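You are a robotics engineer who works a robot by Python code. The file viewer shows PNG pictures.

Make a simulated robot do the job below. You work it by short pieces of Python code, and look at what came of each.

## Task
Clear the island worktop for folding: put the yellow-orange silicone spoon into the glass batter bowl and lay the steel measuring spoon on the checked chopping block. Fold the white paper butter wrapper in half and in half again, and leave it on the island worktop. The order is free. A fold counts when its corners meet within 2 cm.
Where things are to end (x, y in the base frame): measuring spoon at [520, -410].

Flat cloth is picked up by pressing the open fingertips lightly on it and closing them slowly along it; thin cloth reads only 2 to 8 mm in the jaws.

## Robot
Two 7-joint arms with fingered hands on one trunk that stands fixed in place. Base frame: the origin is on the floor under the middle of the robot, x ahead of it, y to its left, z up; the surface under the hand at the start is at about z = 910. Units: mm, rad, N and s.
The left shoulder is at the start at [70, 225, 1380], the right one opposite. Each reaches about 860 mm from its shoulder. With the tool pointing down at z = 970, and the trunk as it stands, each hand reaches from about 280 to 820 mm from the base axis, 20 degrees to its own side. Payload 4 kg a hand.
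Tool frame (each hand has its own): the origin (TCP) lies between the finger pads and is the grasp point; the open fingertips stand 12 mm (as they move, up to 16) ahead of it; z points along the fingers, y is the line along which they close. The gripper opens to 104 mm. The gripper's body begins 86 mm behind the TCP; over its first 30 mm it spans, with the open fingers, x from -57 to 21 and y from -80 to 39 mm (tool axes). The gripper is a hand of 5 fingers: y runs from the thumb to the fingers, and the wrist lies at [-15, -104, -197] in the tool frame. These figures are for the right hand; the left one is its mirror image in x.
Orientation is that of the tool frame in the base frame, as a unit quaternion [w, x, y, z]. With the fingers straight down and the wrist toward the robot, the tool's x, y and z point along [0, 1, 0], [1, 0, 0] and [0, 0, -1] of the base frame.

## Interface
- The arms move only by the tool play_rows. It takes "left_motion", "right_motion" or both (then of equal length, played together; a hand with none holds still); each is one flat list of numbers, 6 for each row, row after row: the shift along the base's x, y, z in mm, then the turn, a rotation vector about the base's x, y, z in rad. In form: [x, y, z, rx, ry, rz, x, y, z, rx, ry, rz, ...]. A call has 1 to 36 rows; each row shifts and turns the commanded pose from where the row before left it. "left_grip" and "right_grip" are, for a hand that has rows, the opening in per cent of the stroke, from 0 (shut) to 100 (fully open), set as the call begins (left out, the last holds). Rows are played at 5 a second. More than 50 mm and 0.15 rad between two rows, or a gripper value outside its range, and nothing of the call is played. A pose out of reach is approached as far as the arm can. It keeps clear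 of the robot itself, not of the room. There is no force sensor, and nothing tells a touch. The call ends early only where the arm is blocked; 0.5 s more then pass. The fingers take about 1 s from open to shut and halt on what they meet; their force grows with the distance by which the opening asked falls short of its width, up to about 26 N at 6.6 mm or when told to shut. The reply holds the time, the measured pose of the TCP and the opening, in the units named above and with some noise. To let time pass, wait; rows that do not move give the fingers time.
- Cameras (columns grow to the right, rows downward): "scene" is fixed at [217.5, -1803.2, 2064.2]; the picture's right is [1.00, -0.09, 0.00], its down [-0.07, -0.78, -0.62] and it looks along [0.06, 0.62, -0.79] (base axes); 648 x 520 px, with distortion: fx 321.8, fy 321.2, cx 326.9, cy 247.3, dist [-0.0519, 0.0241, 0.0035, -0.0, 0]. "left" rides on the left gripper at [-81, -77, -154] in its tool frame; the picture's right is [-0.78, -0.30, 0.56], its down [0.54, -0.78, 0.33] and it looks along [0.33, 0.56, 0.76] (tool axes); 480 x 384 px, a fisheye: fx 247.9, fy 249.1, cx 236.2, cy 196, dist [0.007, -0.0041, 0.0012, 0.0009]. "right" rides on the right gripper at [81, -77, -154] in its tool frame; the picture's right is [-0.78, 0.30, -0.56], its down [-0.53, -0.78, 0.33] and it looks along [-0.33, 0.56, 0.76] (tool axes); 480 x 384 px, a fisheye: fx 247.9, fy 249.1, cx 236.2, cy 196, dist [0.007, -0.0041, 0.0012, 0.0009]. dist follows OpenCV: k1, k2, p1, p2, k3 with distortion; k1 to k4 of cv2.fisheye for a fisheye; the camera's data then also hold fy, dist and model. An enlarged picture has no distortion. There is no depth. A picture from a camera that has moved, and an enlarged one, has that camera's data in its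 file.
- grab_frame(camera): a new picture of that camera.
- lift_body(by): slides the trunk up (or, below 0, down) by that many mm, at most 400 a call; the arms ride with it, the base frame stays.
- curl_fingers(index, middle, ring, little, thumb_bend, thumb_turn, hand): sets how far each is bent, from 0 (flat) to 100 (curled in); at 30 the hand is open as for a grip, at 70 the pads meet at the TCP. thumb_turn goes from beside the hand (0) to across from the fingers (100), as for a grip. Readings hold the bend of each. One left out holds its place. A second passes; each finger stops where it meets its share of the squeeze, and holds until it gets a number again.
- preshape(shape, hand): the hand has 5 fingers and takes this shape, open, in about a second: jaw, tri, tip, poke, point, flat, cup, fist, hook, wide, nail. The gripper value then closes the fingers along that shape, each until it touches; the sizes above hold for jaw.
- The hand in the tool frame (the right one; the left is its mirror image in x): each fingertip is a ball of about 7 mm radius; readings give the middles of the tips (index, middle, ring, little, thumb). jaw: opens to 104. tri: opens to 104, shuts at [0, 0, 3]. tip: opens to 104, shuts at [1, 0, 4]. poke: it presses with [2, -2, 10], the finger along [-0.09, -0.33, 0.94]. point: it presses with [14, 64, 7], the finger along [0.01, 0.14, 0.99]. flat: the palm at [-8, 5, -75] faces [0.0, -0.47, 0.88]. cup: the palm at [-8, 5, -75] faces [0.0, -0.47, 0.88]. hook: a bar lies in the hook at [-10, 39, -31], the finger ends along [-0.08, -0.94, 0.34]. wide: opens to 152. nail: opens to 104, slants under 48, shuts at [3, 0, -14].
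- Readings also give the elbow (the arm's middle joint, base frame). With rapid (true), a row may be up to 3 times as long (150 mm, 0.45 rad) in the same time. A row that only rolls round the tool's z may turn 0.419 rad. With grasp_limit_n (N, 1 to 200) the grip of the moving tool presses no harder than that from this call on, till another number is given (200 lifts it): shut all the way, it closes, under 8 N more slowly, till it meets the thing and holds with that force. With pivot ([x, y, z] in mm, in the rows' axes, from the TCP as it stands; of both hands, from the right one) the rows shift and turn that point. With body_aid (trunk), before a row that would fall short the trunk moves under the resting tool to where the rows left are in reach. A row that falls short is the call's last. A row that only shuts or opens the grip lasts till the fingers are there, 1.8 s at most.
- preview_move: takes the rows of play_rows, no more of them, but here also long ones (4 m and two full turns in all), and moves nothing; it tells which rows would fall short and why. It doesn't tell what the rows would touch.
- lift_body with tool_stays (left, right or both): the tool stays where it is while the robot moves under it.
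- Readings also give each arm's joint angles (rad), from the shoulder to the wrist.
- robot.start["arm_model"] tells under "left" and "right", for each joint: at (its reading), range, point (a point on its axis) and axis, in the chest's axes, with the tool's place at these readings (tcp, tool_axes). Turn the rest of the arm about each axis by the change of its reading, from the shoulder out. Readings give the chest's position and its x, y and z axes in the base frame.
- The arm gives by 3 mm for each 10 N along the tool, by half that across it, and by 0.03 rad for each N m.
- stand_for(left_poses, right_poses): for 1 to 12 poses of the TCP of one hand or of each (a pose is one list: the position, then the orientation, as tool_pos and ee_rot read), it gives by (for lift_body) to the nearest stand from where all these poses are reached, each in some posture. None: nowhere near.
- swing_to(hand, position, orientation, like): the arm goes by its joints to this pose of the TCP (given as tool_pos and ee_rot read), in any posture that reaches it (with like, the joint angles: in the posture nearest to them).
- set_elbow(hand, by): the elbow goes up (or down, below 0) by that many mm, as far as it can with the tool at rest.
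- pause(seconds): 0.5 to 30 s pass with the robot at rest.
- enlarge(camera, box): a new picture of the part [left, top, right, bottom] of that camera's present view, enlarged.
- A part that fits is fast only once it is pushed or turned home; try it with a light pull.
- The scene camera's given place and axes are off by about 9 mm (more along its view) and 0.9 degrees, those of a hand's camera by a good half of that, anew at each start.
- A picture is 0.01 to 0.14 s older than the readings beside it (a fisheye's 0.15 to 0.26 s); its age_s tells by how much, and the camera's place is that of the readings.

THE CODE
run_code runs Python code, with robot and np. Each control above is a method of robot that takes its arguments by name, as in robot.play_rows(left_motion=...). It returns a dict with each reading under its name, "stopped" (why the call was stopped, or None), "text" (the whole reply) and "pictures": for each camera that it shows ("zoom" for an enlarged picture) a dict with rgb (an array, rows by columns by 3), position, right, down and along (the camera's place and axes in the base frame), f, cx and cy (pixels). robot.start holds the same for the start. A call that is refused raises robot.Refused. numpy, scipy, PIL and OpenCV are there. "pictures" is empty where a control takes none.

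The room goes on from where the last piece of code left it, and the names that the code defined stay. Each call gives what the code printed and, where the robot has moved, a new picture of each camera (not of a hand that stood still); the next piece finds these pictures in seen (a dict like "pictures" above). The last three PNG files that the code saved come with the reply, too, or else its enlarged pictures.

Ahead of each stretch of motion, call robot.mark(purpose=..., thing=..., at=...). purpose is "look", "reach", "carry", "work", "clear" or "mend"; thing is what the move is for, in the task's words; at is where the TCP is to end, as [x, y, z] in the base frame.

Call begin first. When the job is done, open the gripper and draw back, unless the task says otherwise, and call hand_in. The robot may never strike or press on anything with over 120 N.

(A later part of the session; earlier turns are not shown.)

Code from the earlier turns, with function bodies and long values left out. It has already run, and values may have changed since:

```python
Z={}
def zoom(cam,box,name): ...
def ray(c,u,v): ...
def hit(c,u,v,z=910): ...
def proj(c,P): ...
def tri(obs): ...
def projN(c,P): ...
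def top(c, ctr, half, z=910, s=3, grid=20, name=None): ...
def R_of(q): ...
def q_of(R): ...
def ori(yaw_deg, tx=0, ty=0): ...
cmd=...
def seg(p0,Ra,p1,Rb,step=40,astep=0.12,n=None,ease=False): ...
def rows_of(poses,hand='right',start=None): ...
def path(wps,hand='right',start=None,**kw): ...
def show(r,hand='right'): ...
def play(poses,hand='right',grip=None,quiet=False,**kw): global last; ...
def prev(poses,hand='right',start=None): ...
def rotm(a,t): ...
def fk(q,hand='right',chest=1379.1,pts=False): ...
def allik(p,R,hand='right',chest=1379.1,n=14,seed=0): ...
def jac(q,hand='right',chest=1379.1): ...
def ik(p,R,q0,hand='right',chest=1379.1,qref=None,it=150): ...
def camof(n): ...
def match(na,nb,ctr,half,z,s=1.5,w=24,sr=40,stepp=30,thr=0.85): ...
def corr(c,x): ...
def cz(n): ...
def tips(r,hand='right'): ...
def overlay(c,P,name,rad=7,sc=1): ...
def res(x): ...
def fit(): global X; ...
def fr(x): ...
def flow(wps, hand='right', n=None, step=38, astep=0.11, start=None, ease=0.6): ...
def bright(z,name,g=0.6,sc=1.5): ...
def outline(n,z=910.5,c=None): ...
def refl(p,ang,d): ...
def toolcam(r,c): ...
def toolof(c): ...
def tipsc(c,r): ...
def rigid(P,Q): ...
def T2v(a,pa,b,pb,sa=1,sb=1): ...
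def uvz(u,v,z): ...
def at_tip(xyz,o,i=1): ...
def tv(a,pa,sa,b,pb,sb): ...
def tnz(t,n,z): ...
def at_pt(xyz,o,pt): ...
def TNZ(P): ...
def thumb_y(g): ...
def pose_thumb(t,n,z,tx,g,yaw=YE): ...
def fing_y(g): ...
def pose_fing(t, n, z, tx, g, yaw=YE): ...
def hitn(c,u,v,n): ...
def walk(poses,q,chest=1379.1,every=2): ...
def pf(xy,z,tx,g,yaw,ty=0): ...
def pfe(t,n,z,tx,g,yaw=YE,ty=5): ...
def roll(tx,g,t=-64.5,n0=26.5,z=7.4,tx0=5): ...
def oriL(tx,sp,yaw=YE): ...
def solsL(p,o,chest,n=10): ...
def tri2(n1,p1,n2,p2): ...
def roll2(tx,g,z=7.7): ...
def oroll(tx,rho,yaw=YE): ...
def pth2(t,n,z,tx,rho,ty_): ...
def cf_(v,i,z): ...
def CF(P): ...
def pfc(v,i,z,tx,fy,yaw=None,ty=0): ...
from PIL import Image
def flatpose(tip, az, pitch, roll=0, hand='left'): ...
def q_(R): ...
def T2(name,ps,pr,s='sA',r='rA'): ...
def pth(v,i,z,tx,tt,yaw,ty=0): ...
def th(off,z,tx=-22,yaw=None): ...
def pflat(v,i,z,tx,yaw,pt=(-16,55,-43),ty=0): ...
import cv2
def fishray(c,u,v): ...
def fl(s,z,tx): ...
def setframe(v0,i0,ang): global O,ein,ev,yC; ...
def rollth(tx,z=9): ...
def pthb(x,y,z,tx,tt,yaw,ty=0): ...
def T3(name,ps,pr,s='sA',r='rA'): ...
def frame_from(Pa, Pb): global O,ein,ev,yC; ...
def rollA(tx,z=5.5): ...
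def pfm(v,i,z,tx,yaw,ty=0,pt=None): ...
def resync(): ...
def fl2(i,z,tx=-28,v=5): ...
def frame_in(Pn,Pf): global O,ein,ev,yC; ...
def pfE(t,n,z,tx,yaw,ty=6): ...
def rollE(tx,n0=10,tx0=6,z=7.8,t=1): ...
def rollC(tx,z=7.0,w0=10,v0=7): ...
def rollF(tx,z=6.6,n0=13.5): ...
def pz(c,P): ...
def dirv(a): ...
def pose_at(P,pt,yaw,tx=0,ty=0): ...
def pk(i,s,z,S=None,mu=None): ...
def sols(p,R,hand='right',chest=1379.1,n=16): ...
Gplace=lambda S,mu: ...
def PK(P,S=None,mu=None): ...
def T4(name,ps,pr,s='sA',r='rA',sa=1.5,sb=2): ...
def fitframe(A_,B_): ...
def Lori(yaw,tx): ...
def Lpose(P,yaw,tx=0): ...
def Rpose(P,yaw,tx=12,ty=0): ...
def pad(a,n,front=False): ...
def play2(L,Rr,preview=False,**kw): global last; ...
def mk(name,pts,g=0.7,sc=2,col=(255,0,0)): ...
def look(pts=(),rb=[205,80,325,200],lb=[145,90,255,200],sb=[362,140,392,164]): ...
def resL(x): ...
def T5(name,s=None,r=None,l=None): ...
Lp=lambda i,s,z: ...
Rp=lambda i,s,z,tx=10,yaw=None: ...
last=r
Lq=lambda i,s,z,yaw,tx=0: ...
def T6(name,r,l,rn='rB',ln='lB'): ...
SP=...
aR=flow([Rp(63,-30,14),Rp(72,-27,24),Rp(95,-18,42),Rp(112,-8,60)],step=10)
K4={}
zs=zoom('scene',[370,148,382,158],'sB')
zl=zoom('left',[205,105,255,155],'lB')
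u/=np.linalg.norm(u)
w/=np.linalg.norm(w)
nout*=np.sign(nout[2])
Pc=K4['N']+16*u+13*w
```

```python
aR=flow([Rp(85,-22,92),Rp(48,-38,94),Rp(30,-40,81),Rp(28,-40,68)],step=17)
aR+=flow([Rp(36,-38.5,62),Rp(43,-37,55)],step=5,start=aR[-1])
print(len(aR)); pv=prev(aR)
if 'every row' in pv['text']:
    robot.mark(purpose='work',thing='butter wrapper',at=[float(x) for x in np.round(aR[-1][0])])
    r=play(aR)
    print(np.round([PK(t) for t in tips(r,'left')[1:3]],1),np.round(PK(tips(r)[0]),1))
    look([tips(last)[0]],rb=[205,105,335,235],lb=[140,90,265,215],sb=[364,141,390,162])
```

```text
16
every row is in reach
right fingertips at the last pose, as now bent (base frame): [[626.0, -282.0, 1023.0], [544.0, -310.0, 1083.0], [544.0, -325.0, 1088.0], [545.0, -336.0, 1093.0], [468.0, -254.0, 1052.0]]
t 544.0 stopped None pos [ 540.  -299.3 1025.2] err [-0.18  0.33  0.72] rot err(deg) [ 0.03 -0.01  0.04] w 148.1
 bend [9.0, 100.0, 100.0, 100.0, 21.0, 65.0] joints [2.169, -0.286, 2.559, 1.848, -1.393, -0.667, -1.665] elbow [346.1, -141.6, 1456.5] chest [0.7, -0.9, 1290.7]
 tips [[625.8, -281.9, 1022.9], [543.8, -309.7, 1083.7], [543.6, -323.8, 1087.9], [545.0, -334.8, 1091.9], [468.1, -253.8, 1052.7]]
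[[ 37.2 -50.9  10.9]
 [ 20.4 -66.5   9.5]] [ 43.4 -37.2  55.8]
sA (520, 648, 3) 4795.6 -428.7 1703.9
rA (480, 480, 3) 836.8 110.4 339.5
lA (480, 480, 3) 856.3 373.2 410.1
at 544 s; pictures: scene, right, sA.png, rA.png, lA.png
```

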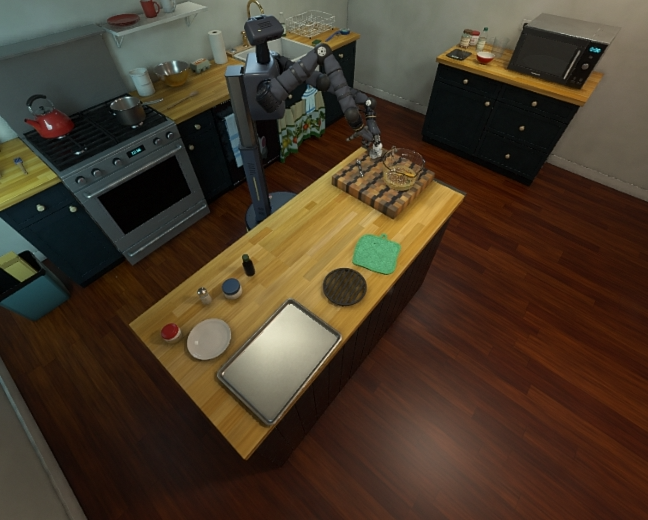

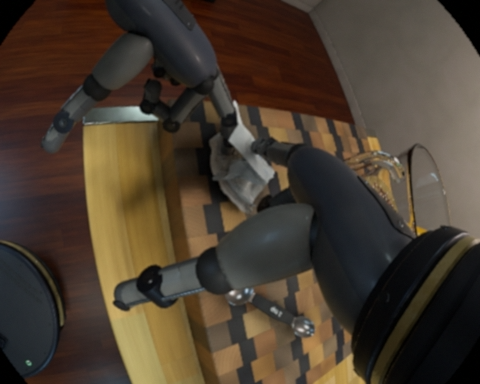

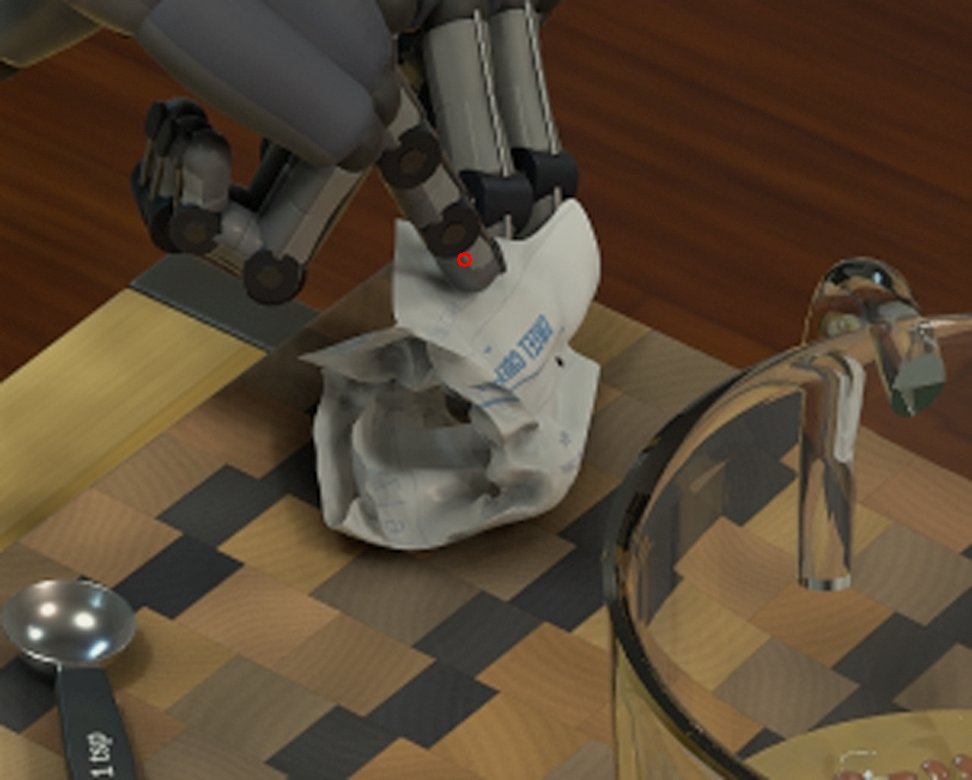

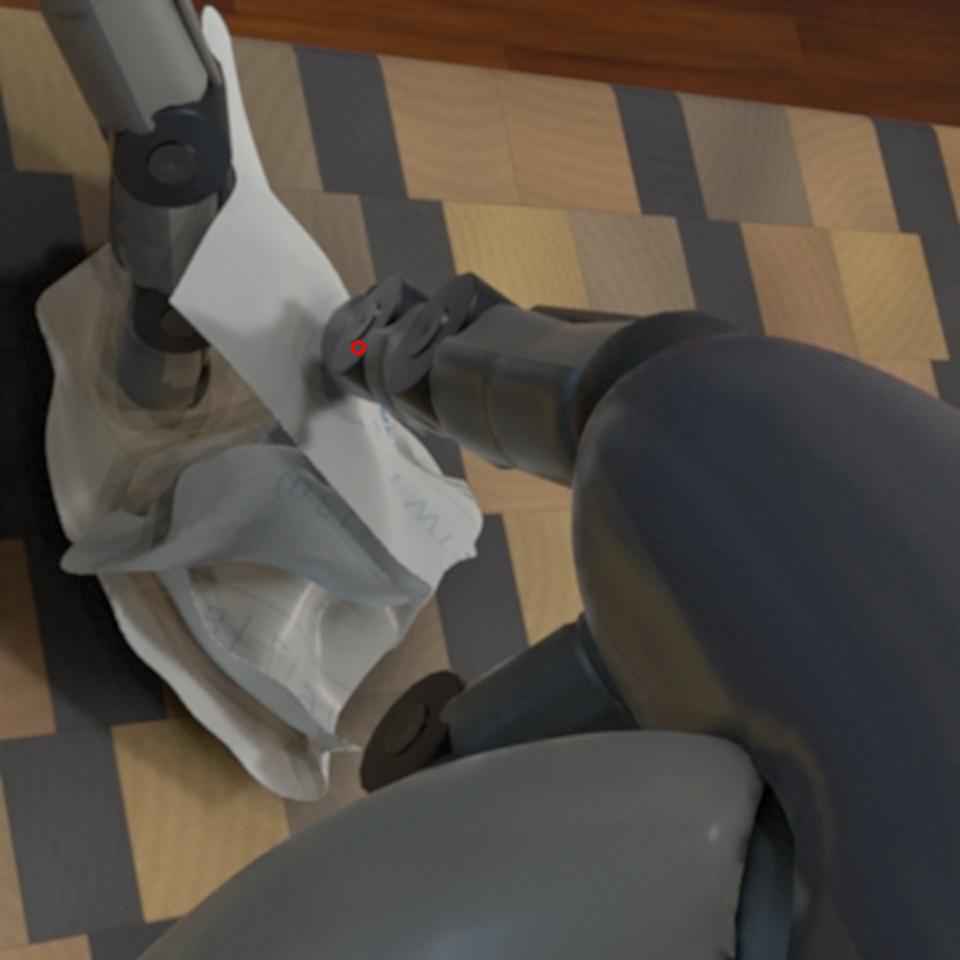

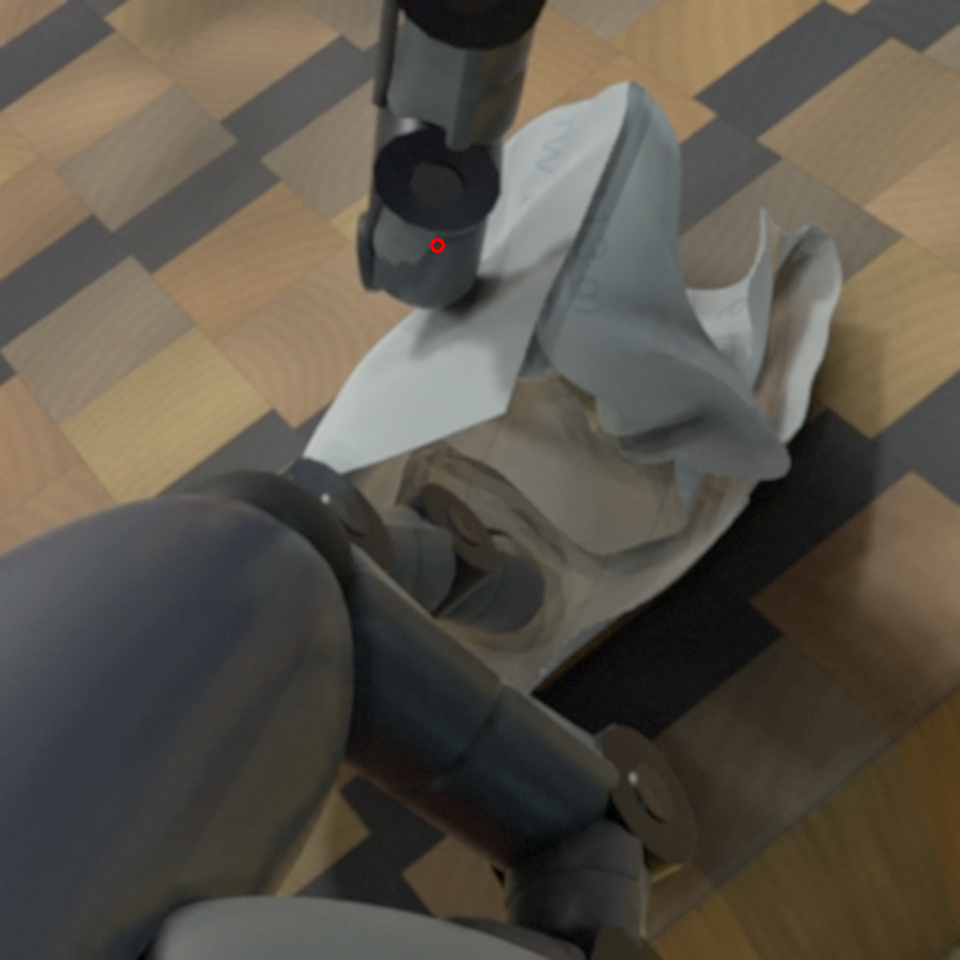

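```python
K5={}
K5['A']=T5('A',(298,358),(62,565),(790,465)); K5['N']=T5('N',(398,221),(170,298),(505,413)); K5['rc']=T5('rc',(400,327),(432,592),(630,82)); K5['I']=T5('I',(318,405),(72,538),(750,497)); K5['L']=T5('L',(572,199),(212,6),None)
K5['apex']=T5('apex',(333,530),(318,798),(822,226))
zl=zoom('left',[195,115,250,170],'lB'); bright(zl,'lB',0.55,2)
zs=zoom('scene',[370,148,382,158],'sB'); bright(zs,'sB',0.6,1.5)
```

```text
A [ 589.3 -271.6  990.1] pk [ 81.  -42.3  23. ] [0.1 0.3 0.4]
N [ 614.1 -258.  1018.8] pk [ 58.3 -59.3  51.7] [0.3 0.1 0.2]
rc [ 605.  -307.9 1022.2] pk [60.4 -8.5 55.1] [0.5 1.  0.8]
I [ 597.1 -274.1  979.8] pk [ 73.  -40.9  12.7] [2.7 2.2 1.6]
L [ 662.5 -240.4 1010.8] pk [ 12.8 -83.4  43.7] [0.6 0.6]
apex [ 591.1 -327.   979.1] pk [71.5 12.3 12. ] [1.5 0.5 1.6]
lB (480, 480, 3) 1790.6 343.7 637.8
sB (520, 648, 3) 4795.6 -413.3 1680.2
at 544 s; pictures: lB.png, sB.png
```

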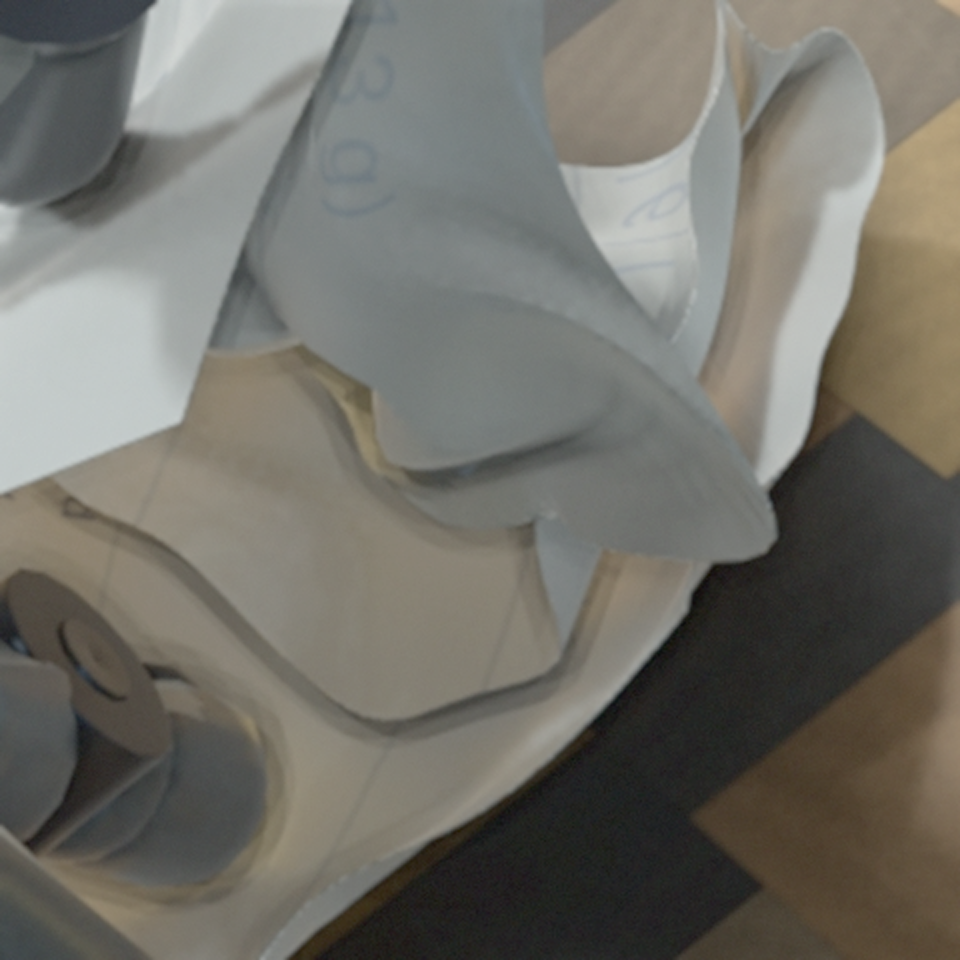

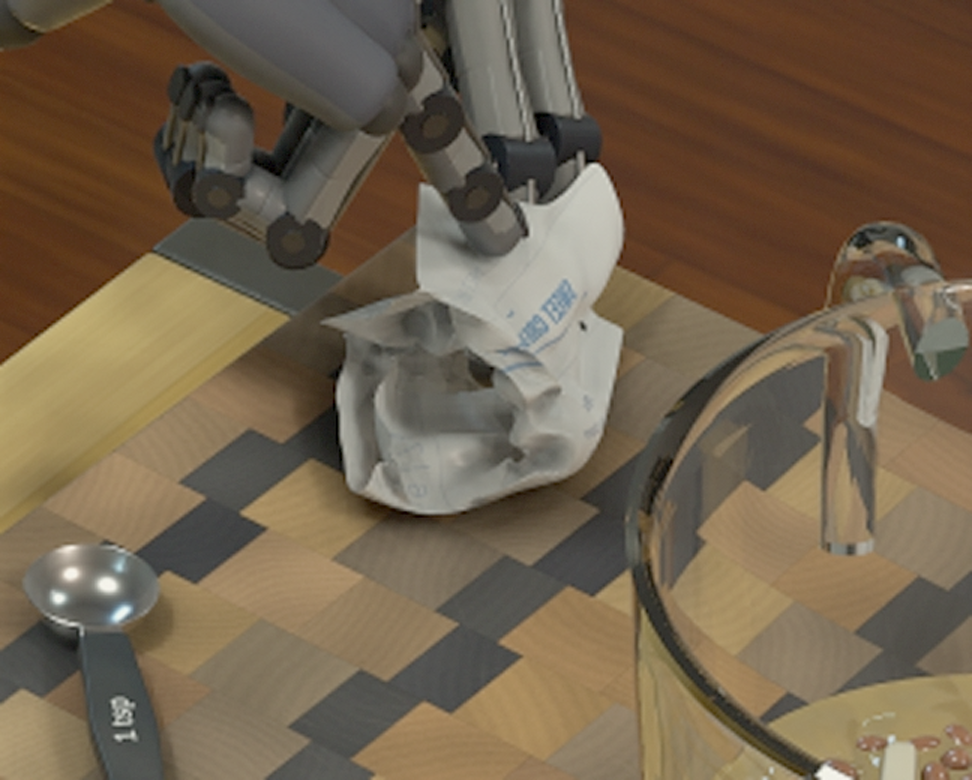

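```python
aR=flow([Rp(50,-30,46),Rp(56,-25,33)],step=5)
robot.mark(purpose='work',thing='butter wrapper',at=[float(x) for x in np.round(aR[-1][0])])
r=play(aR)
print(np.round([PK(t) for t in tips(r,'left')[1:3]],1),np.round(PK(tips(r)[0]),1))
look([tips(last)[0]],rb=[190,85,310,205],lb=[140,90,265,215],sb=[364,141,390,162])
```

```text
t 546.1 stopped None pos [ 525.5 -310.4 1003.5] err [-0.14 -0.7   1.02] rot err(deg) [ 0.03 -0.01  0.04] w 148.1
 bend [9.0, 100.0, 100.0, 100.0, 21.0, 65.0] joints [2.124, -0.262, 2.555, 1.883, -1.279, -0.679, -1.801] elbow [353.8, -149.9, 1445.7] chest [0.6, -0.8, 1290.7]
 tips [[611.3, -293.0, 1001.2], [529.3, -320.8, 1062.0], [529.1, -334.9, 1066.2], [530.5, -345.9, 1070.2], [453.6, -264.9, 1031.0]]
[[ 37.3 -50.9  10.9]
 [ 20.5 -66.5   9.5]] [ 56.2 -24.2  34.1]
sA (520, 648, 3) 4795.6 -428.7 1703.9
rA (480, 480, 3) 904.1 182.4 445.7
lA (480, 480, 3) 856.3 373.2 410.1
at 546 s; pictures: scene, right, sA.png, rA.png, lA.png
```

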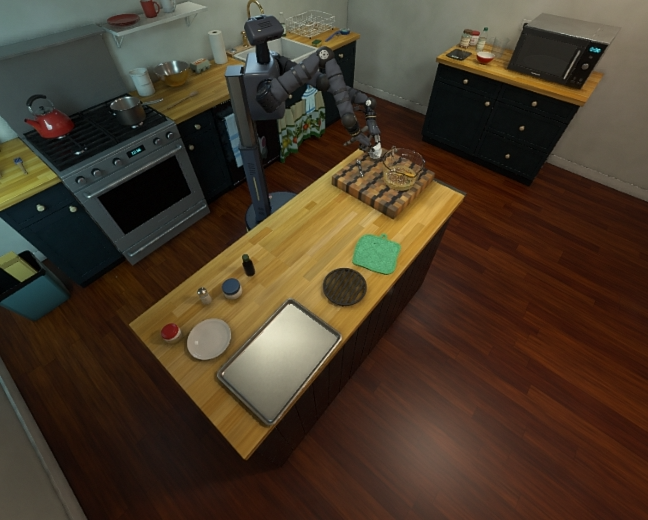

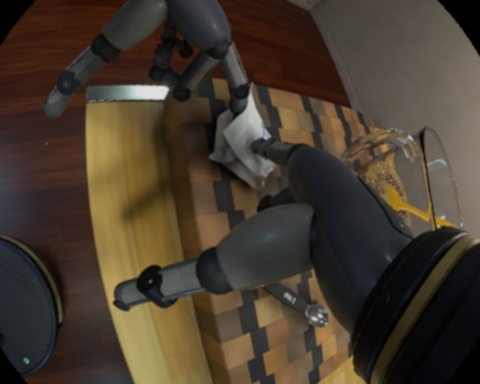

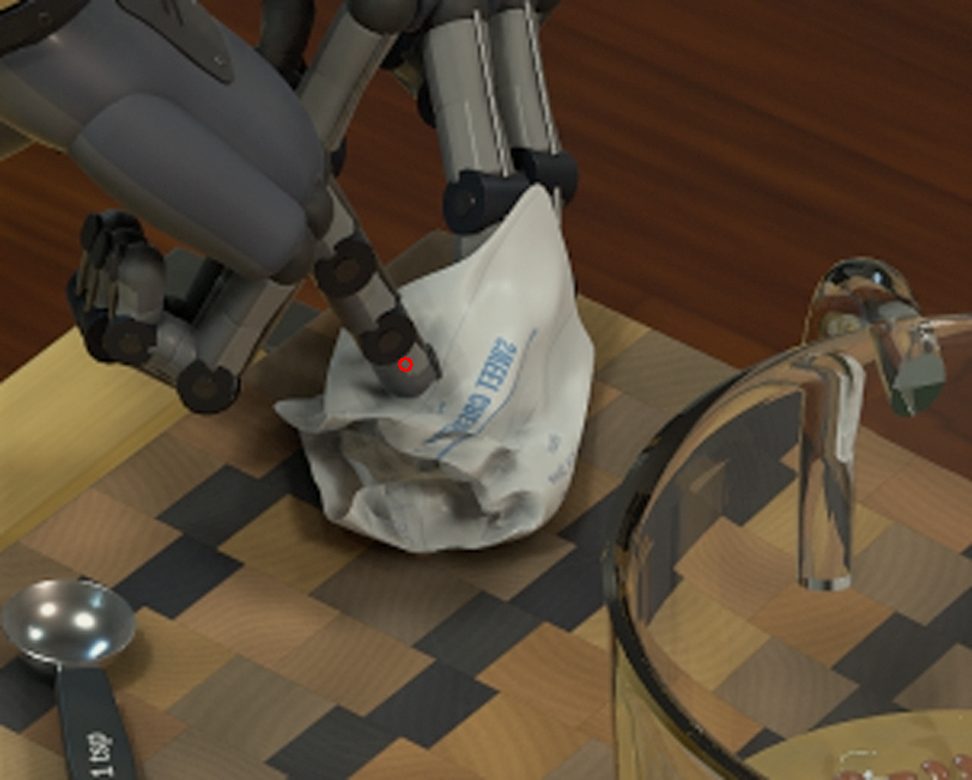

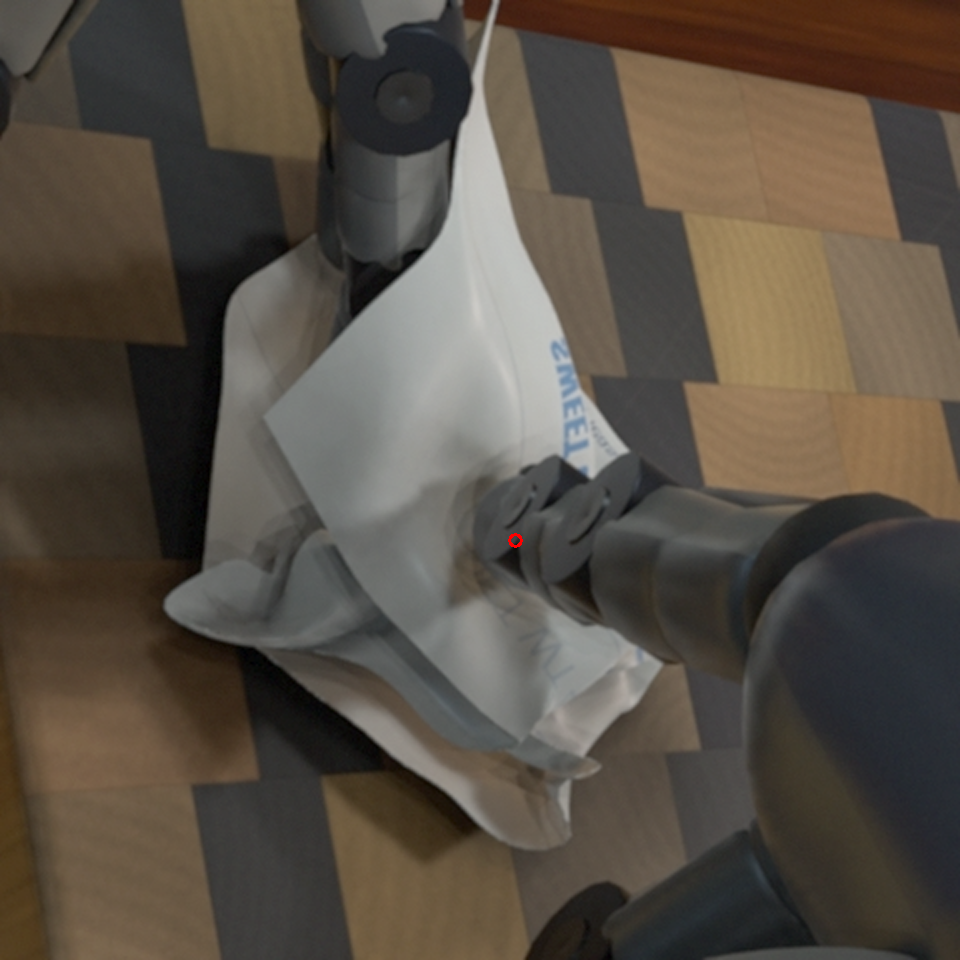

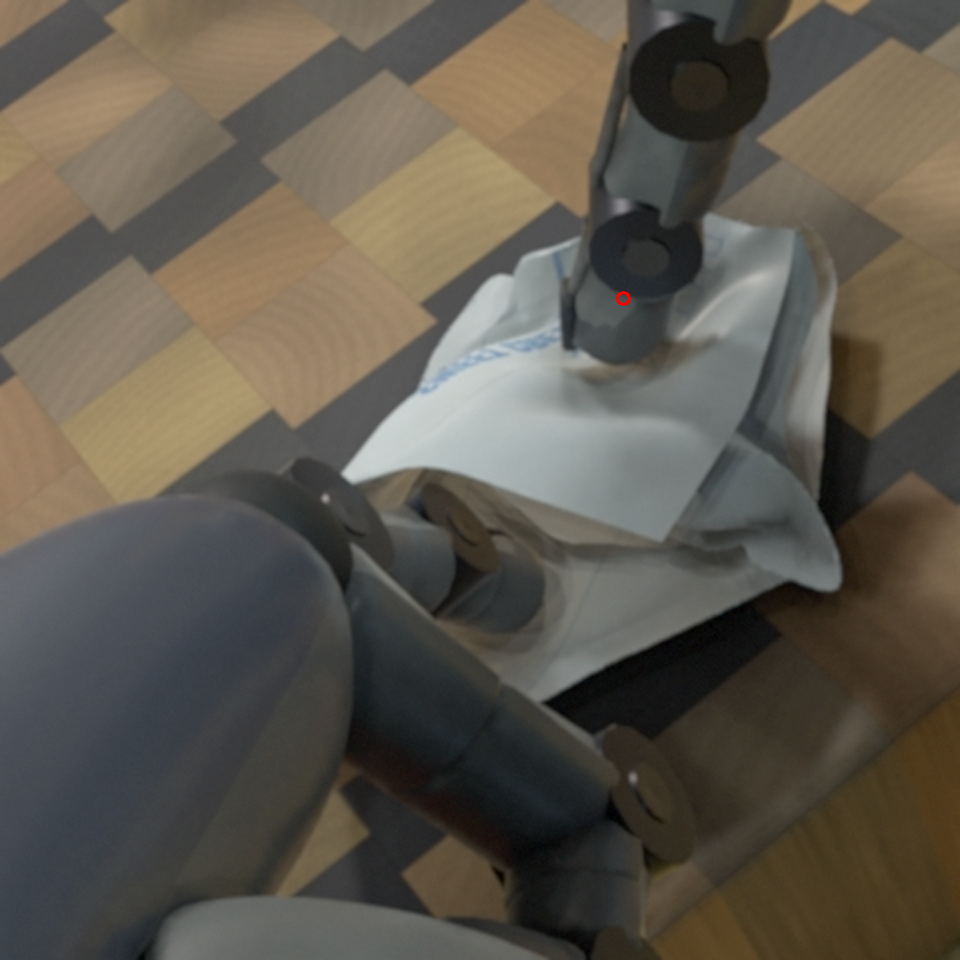

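```python
K5={}
K5['A']=T5('A',(273,405),(163,607),(838,582)); K5['N']=T5('N',None,(265,417),(665,542)); K5['rc']=T5('rc',(325,418),(520,742),(795,230))
K5['apex']=T5('apex',(333,530),(565,843),None); K5['I']=T5('I',None,(203,578),(795,580)); K5['J']=T5('J',None,(232,295),(530,705))
zl=zoom('left',[205,135,260,190],'lB'); bright(zl,'lB',0.55,2)
zr=zoom('right',[203,130,258,185],'rB'); bright(zr,'rB',0.55,2)
```

```text
A [ 586.5 -266.   973.3] pk [ 84.6 -47.5   6.2] [1.1 1.1 0.2]
N [ 604.7 -259.8  992.7] pk [ 67.4 -56.1  25.6] [1.1 1.1]
rc [ 590.3 -307.1  997.5] pk [75.1 -7.3 30.4] [1.1 1.4 1. ]
apex [ 592.  -327.2  980.9] pk [70.6 12.3 13.8] [3.1 3.1]
I [ 593.7 -267.7  973.2] pk [ 77.2 -46.8   6.1] [1.2 1.2]
J [ 627.8 -248.4  976.1] pk [ 46.1 -70.7   9. ] [1.6 1.6]
lB (480, 480, 3) 1790.6 267.3 485.8
rB (480, 480, 3) 1790.6 282.7 523.6
at 546 s; pictures: lB.png, rB.png
```

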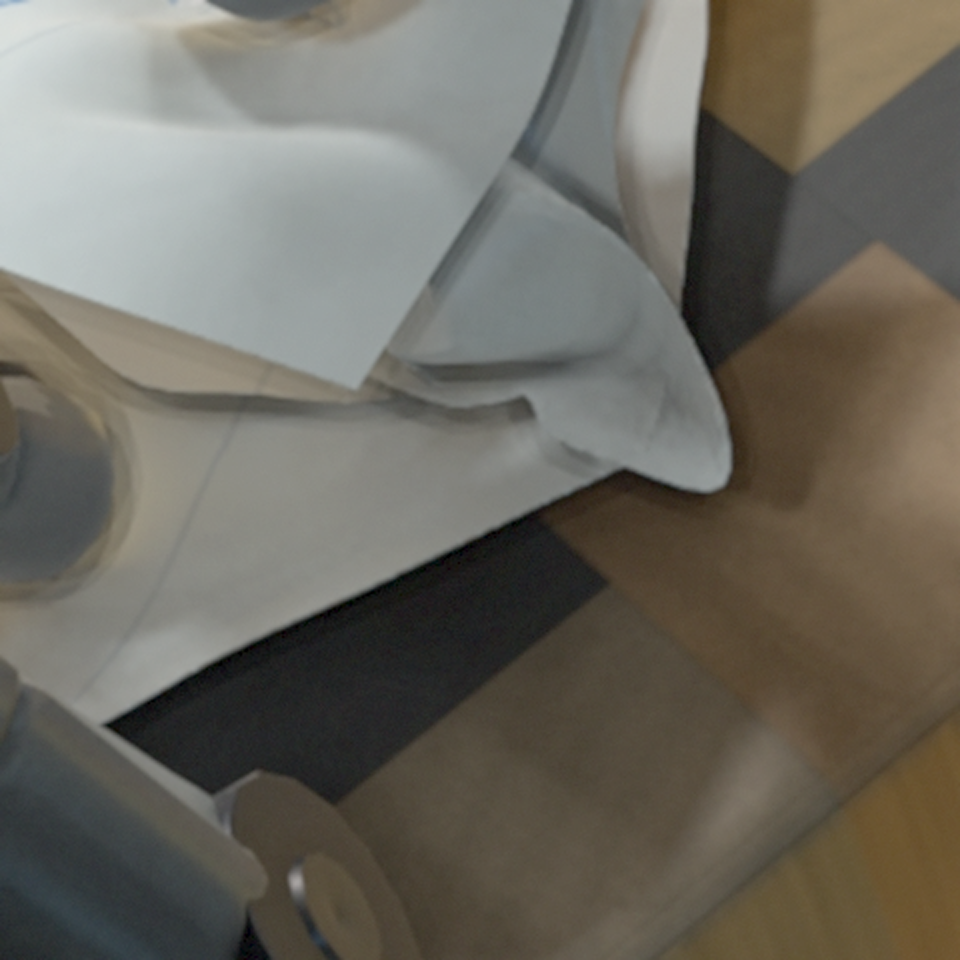

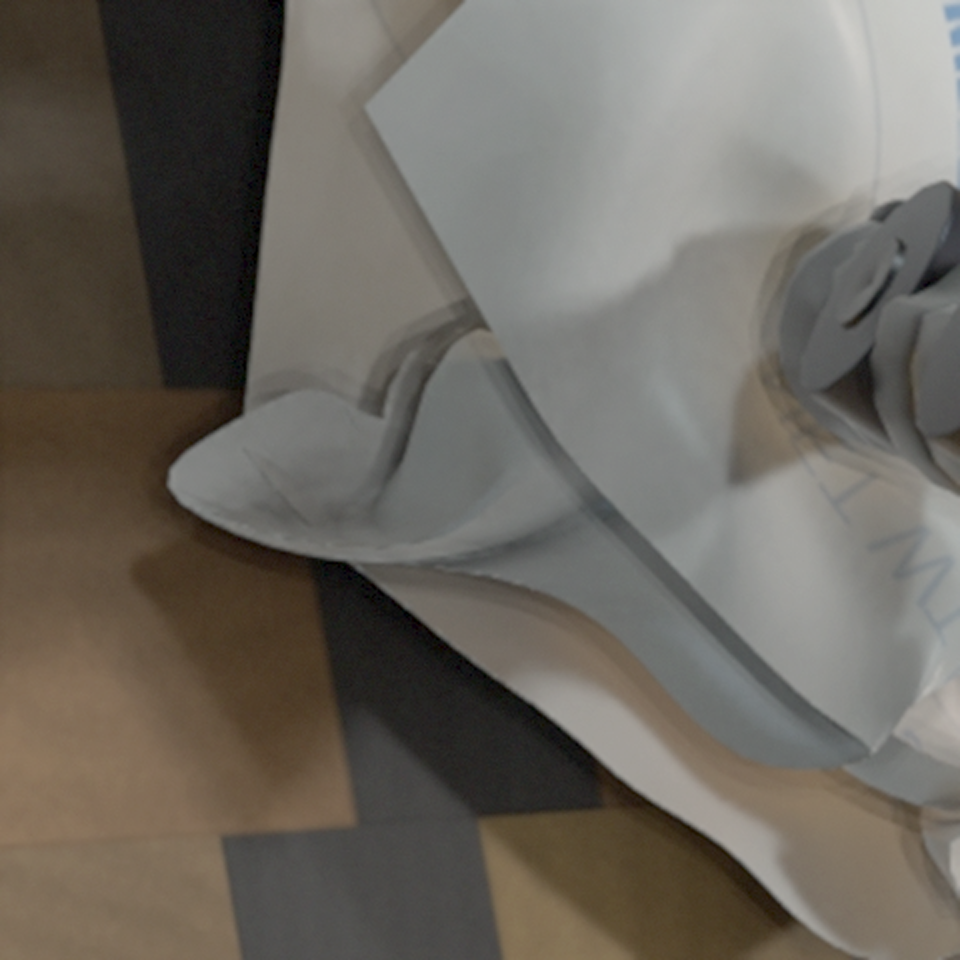

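View /workdir/runs/start0/rp2.png

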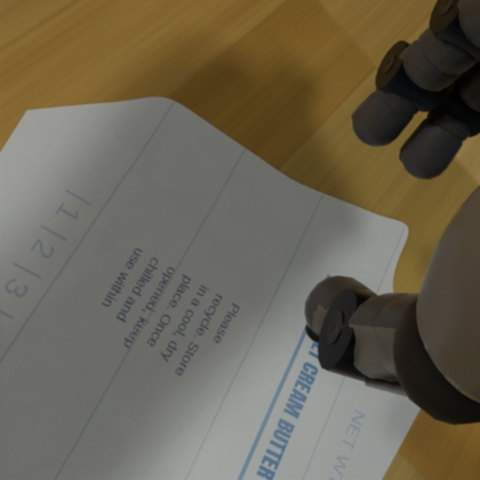

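View /workdir/runs/start0/sp1.png

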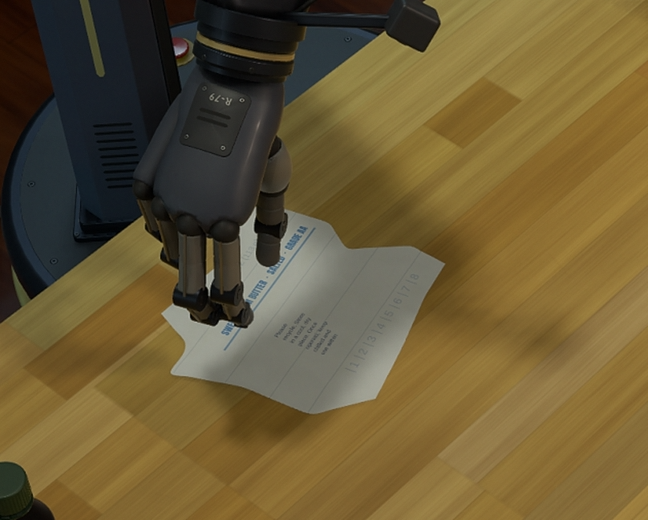

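```python
a=Z['paper']['rgb'][110:230,170:380]; b=Z['rp1']['rgb'][250:370,230:400]
a=cv2.resize(a,None,fx=4.5,fy=4.5,interpolation=cv2.INTER_CUBIC); b=cv2.resize(b,None,fx=5,fy=5,interpolation=cv2.INTER_CUBIC)
Image.fromarray(a).save('t1.png'); Image.fromarray(b).save('t2.png')
im=top(cz('paper'),(120,-778),110,909.8,4,0); Image.fromarray(im).save('t3.png')
```

```text
at 546 s; pictures: t1.png, t2.png, t3.png
```

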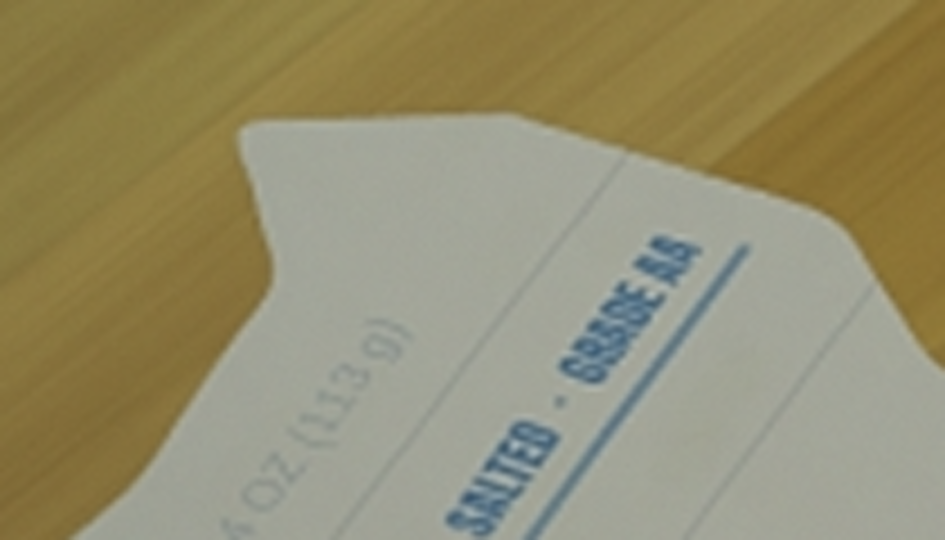

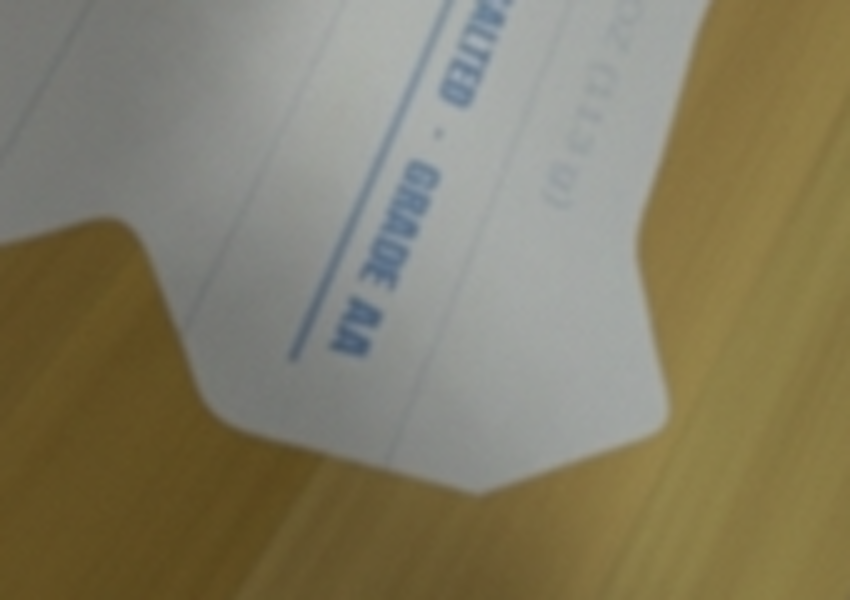

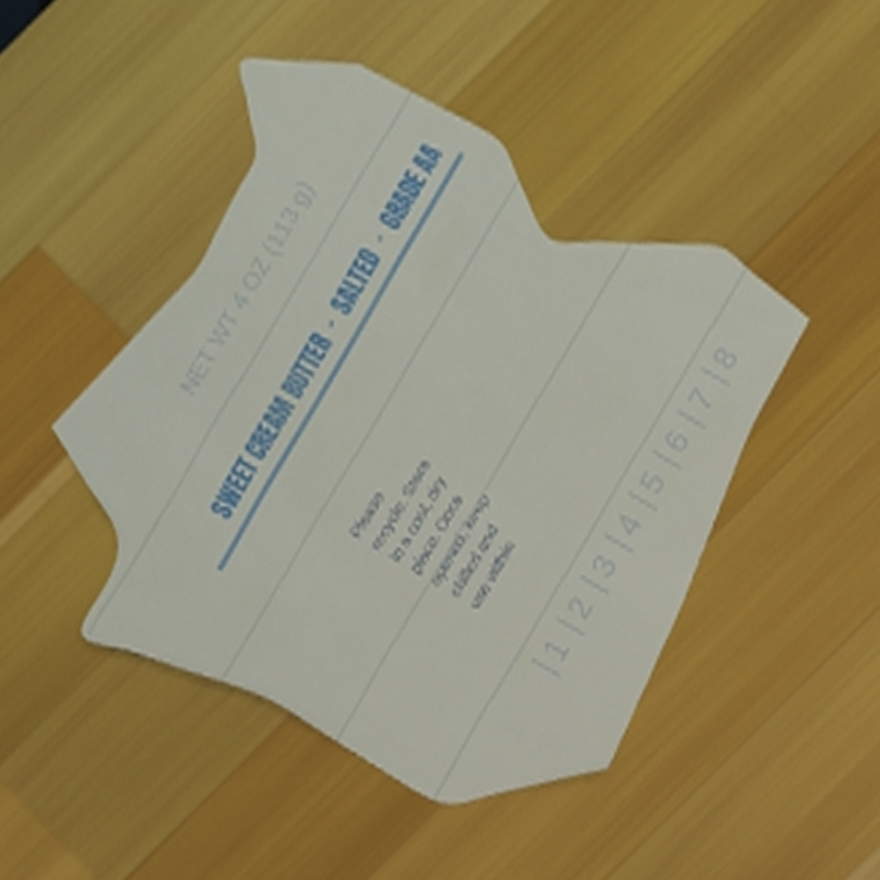

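```python
T6('B',(385,415),(535,415)); T6('A',(168,480),(725,480))
aR=flow([Rp(58,-19,24),Rp(59.5,-14,16)],step=4)
robot.mark(purpose='work',thing='butter wrapper',at=[float(x) for x in np.round(aR[-1][0])])
r=play(aR)
print(np.round([PK(t) for t in tips(r,'left')[1:3]],1),np.round(PK(tips(r)[0]),1))
look([tips(last)[0]],rb=[185,75,305,195],lb=[140,90,265,215],sb=[364,141,390,162])
```

```text
B [ 602.2 -274.8  971.1] pk [ 67.8 -40.9   4. ] [1.7 1.7]
A [ 587.3 -265.9  973.2] pk [ 83.8 -47.7   6.1] [0.7 0.7]
t 547.9 stopped None pos [ 519.7 -320.3  986.7] err [-0.94 -0.2   1.22] rot err(deg) [ 0.05 -0.17  0.12] w 148.2
 bend [8.0, 100.0, 100.0, 100.0, 21.0, 65.0] joints [2.084, -0.225, 2.555, 1.876, -1.227, -0.682, -1.878] elbow [364.2, -163.0, 1435.4] chest [0.6, -0.8, 1290.3]
 tips [[606.3, -303.1, 986.0], [523.4, -330.7, 1045.2], [523.1, -344.8, 1049.4], [524.6, -355.8, 1053.4], [447.6, -274.9, 1014.0]]
[[ 37.4 -50.8  10.9]
 [ 20.6 -66.5   9.5]] [ 59.8 -13.5  18.9]
sA (520, 648, 3) 4795.6 -428.7 1703.9
rA (480, 480, 3) 891.8 203.1 483.5
lA (480, 480, 3) 856.3 373.2 410.1
at 548 s; pictures: scene, right, sA.png, rA.png, lA.png
```

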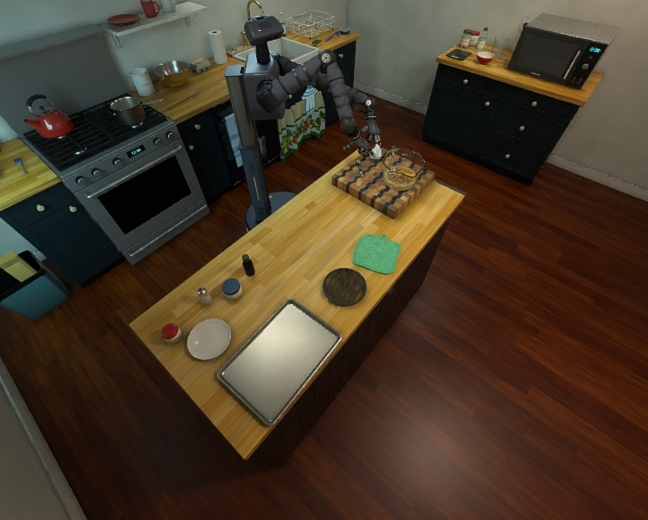

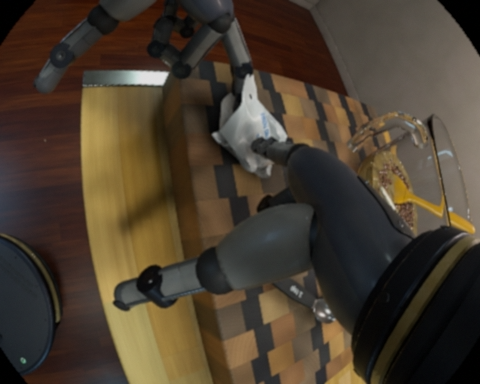

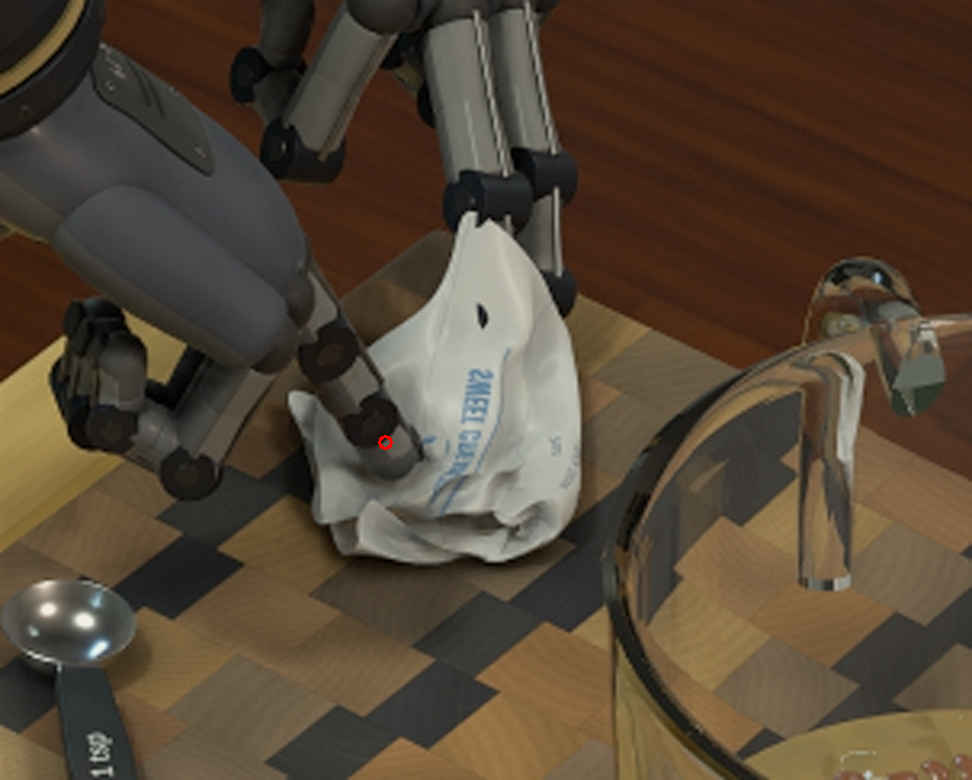

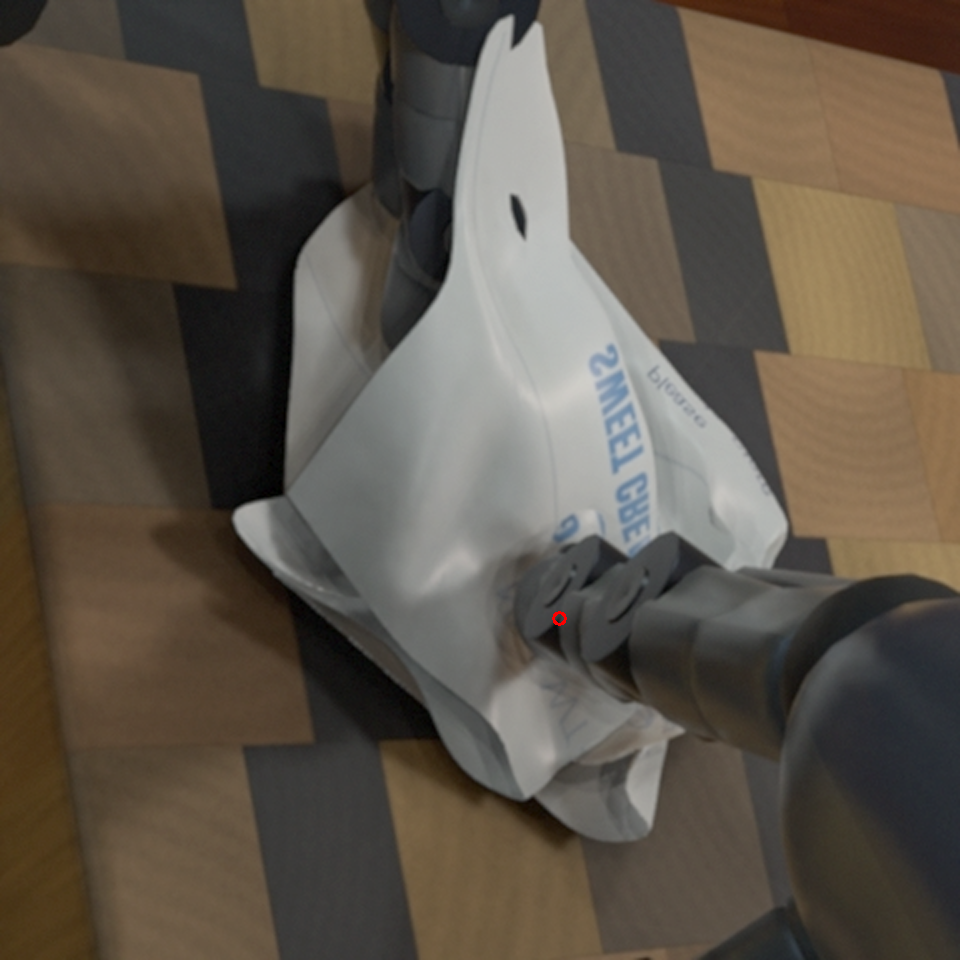

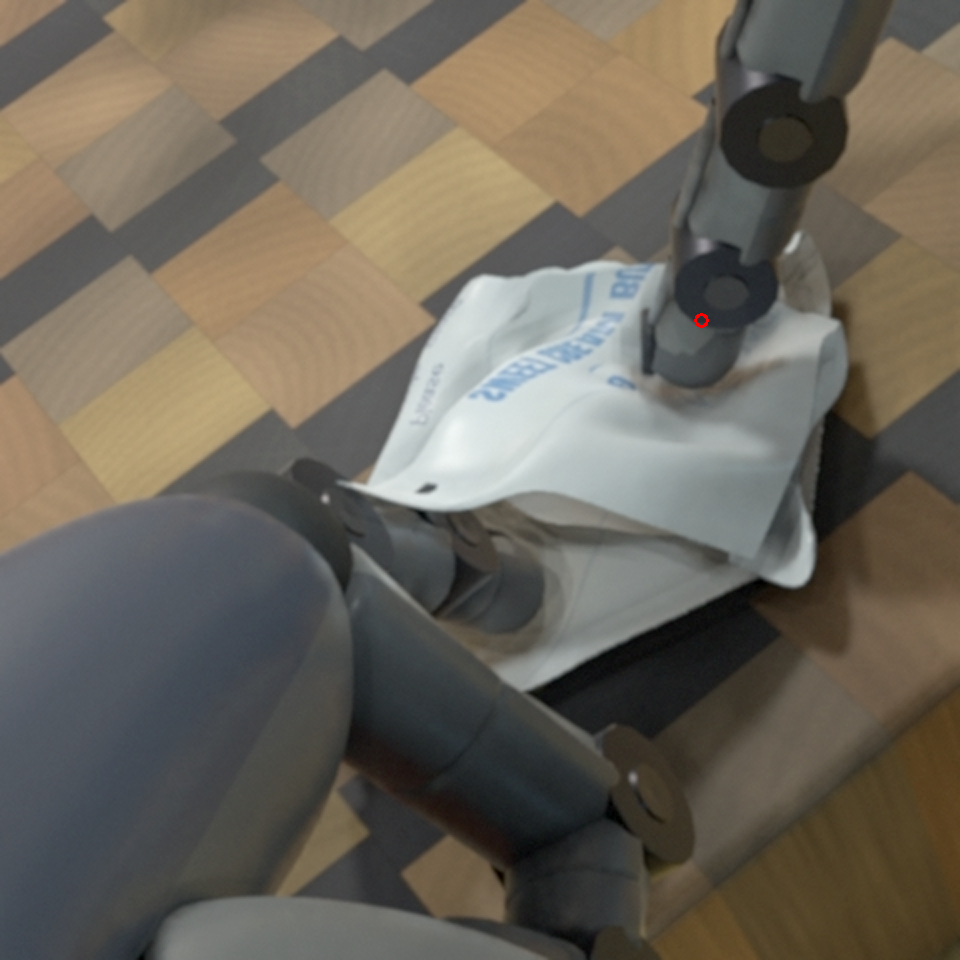

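```python
T5('N',None,(287,497),(757,557)); T5('A',(290,395),(233,518),(803,585))
aR=[Rp(59.5,-13.5,13),Rp(59.5,-13.5,10),Rp(59.5,-13.5,8)]
pl0=pk(30,-60,0); back=dirv(114)
aL=[tuple(cmd['left'])]*3+flow([Lpose(pl0+[0,0,12.5]+back*1,-66),Lpose(pl0+[0,0,14]+back*25,-66),Lpose(pl0+[0,0,25]+back*60,-66)],'left',step=9)
aR=pad(aR,len(aL))
robot.mark(purpose='work',thing='butter wrapper',at=[float(x) for x in np.round(aR[-1][0])])
r=play2(aL,aR)
print(np.round([PK(t) for t in tips(r,'left')[1:3]],1),np.round(PK(tips(r)[0]),1))
look([tips(last)[0]],rb=[185,75,305,195],lb=[140,70,255,185],sb=[364,141,390,162])
```

```text
N [ 597.2 -267.8  978. ] pk [ 73.7 -47.2  10.9] [0.7 0.7]
A [ 590.9 -264.6  975.1] pk [ 80.4 -49.5   8. ] [1.1 1.3 0.3]
t 550.9 stopped None pos [ 561.5 -134.9  991.6] err [-0.61  1.52  0.63] rot err(deg) [-0.21 -0.09 -0.18] w 76.1
 bend [100.0, 12.0, 12.0, 100.0, 9.0, 64.0] joints [1.286, 0.058, -1.449, 0.972, 1.798, -0.958, -0.318] elbow [387.0, 222.7, 1201.8] chest [-0.2, -0.3, 1291.1]
 tips [[572.2, -124.6, 1047.9], [607.5, -212.4, 993.7], [626.1, -198.3, 993.2], [609.0, -103.3, 1042.9], [492.4, -87.8, 1022.5]]
t 550.9 stopped None pos [ 520.6 -321.3  978.2] err [ 0.03 -0.7   0.72] rot err(deg) [ 0.03 -0.34 -0.12] w 148.6
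 bend [8.0, 100.0, 100.0, 100.0, 21.0, 65.0] joints [2.058, -0.22, 2.555, 1.873, -1.187, -0.688, -1.909] elbow [366.1, -163.6, 1430.3] chest [-0.2, -0.3, 1291.1]
 tips [[607.7, -303.5, 977.2], [524.1, -331.7, 1036.7], [523.7, -345.8, 1040.9], [525.2, -356.8, 1044.9], [448.6, -275.6, 1005.3]]
[[  71.2 -103.5   26.6]
 [  54.8 -120.    26.1]] [ 58.4 -13.3  10.1]
sA (520, 648, 3) 4795.6 -428.7 1703.9
rA (480, 480, 3) 891.8 203.1 483.5
lA (480, 480, 3) 885.8 402.1 519.0
at 551 s; pictures: scene, right, left, sA.png, rA.png, lA.png
```

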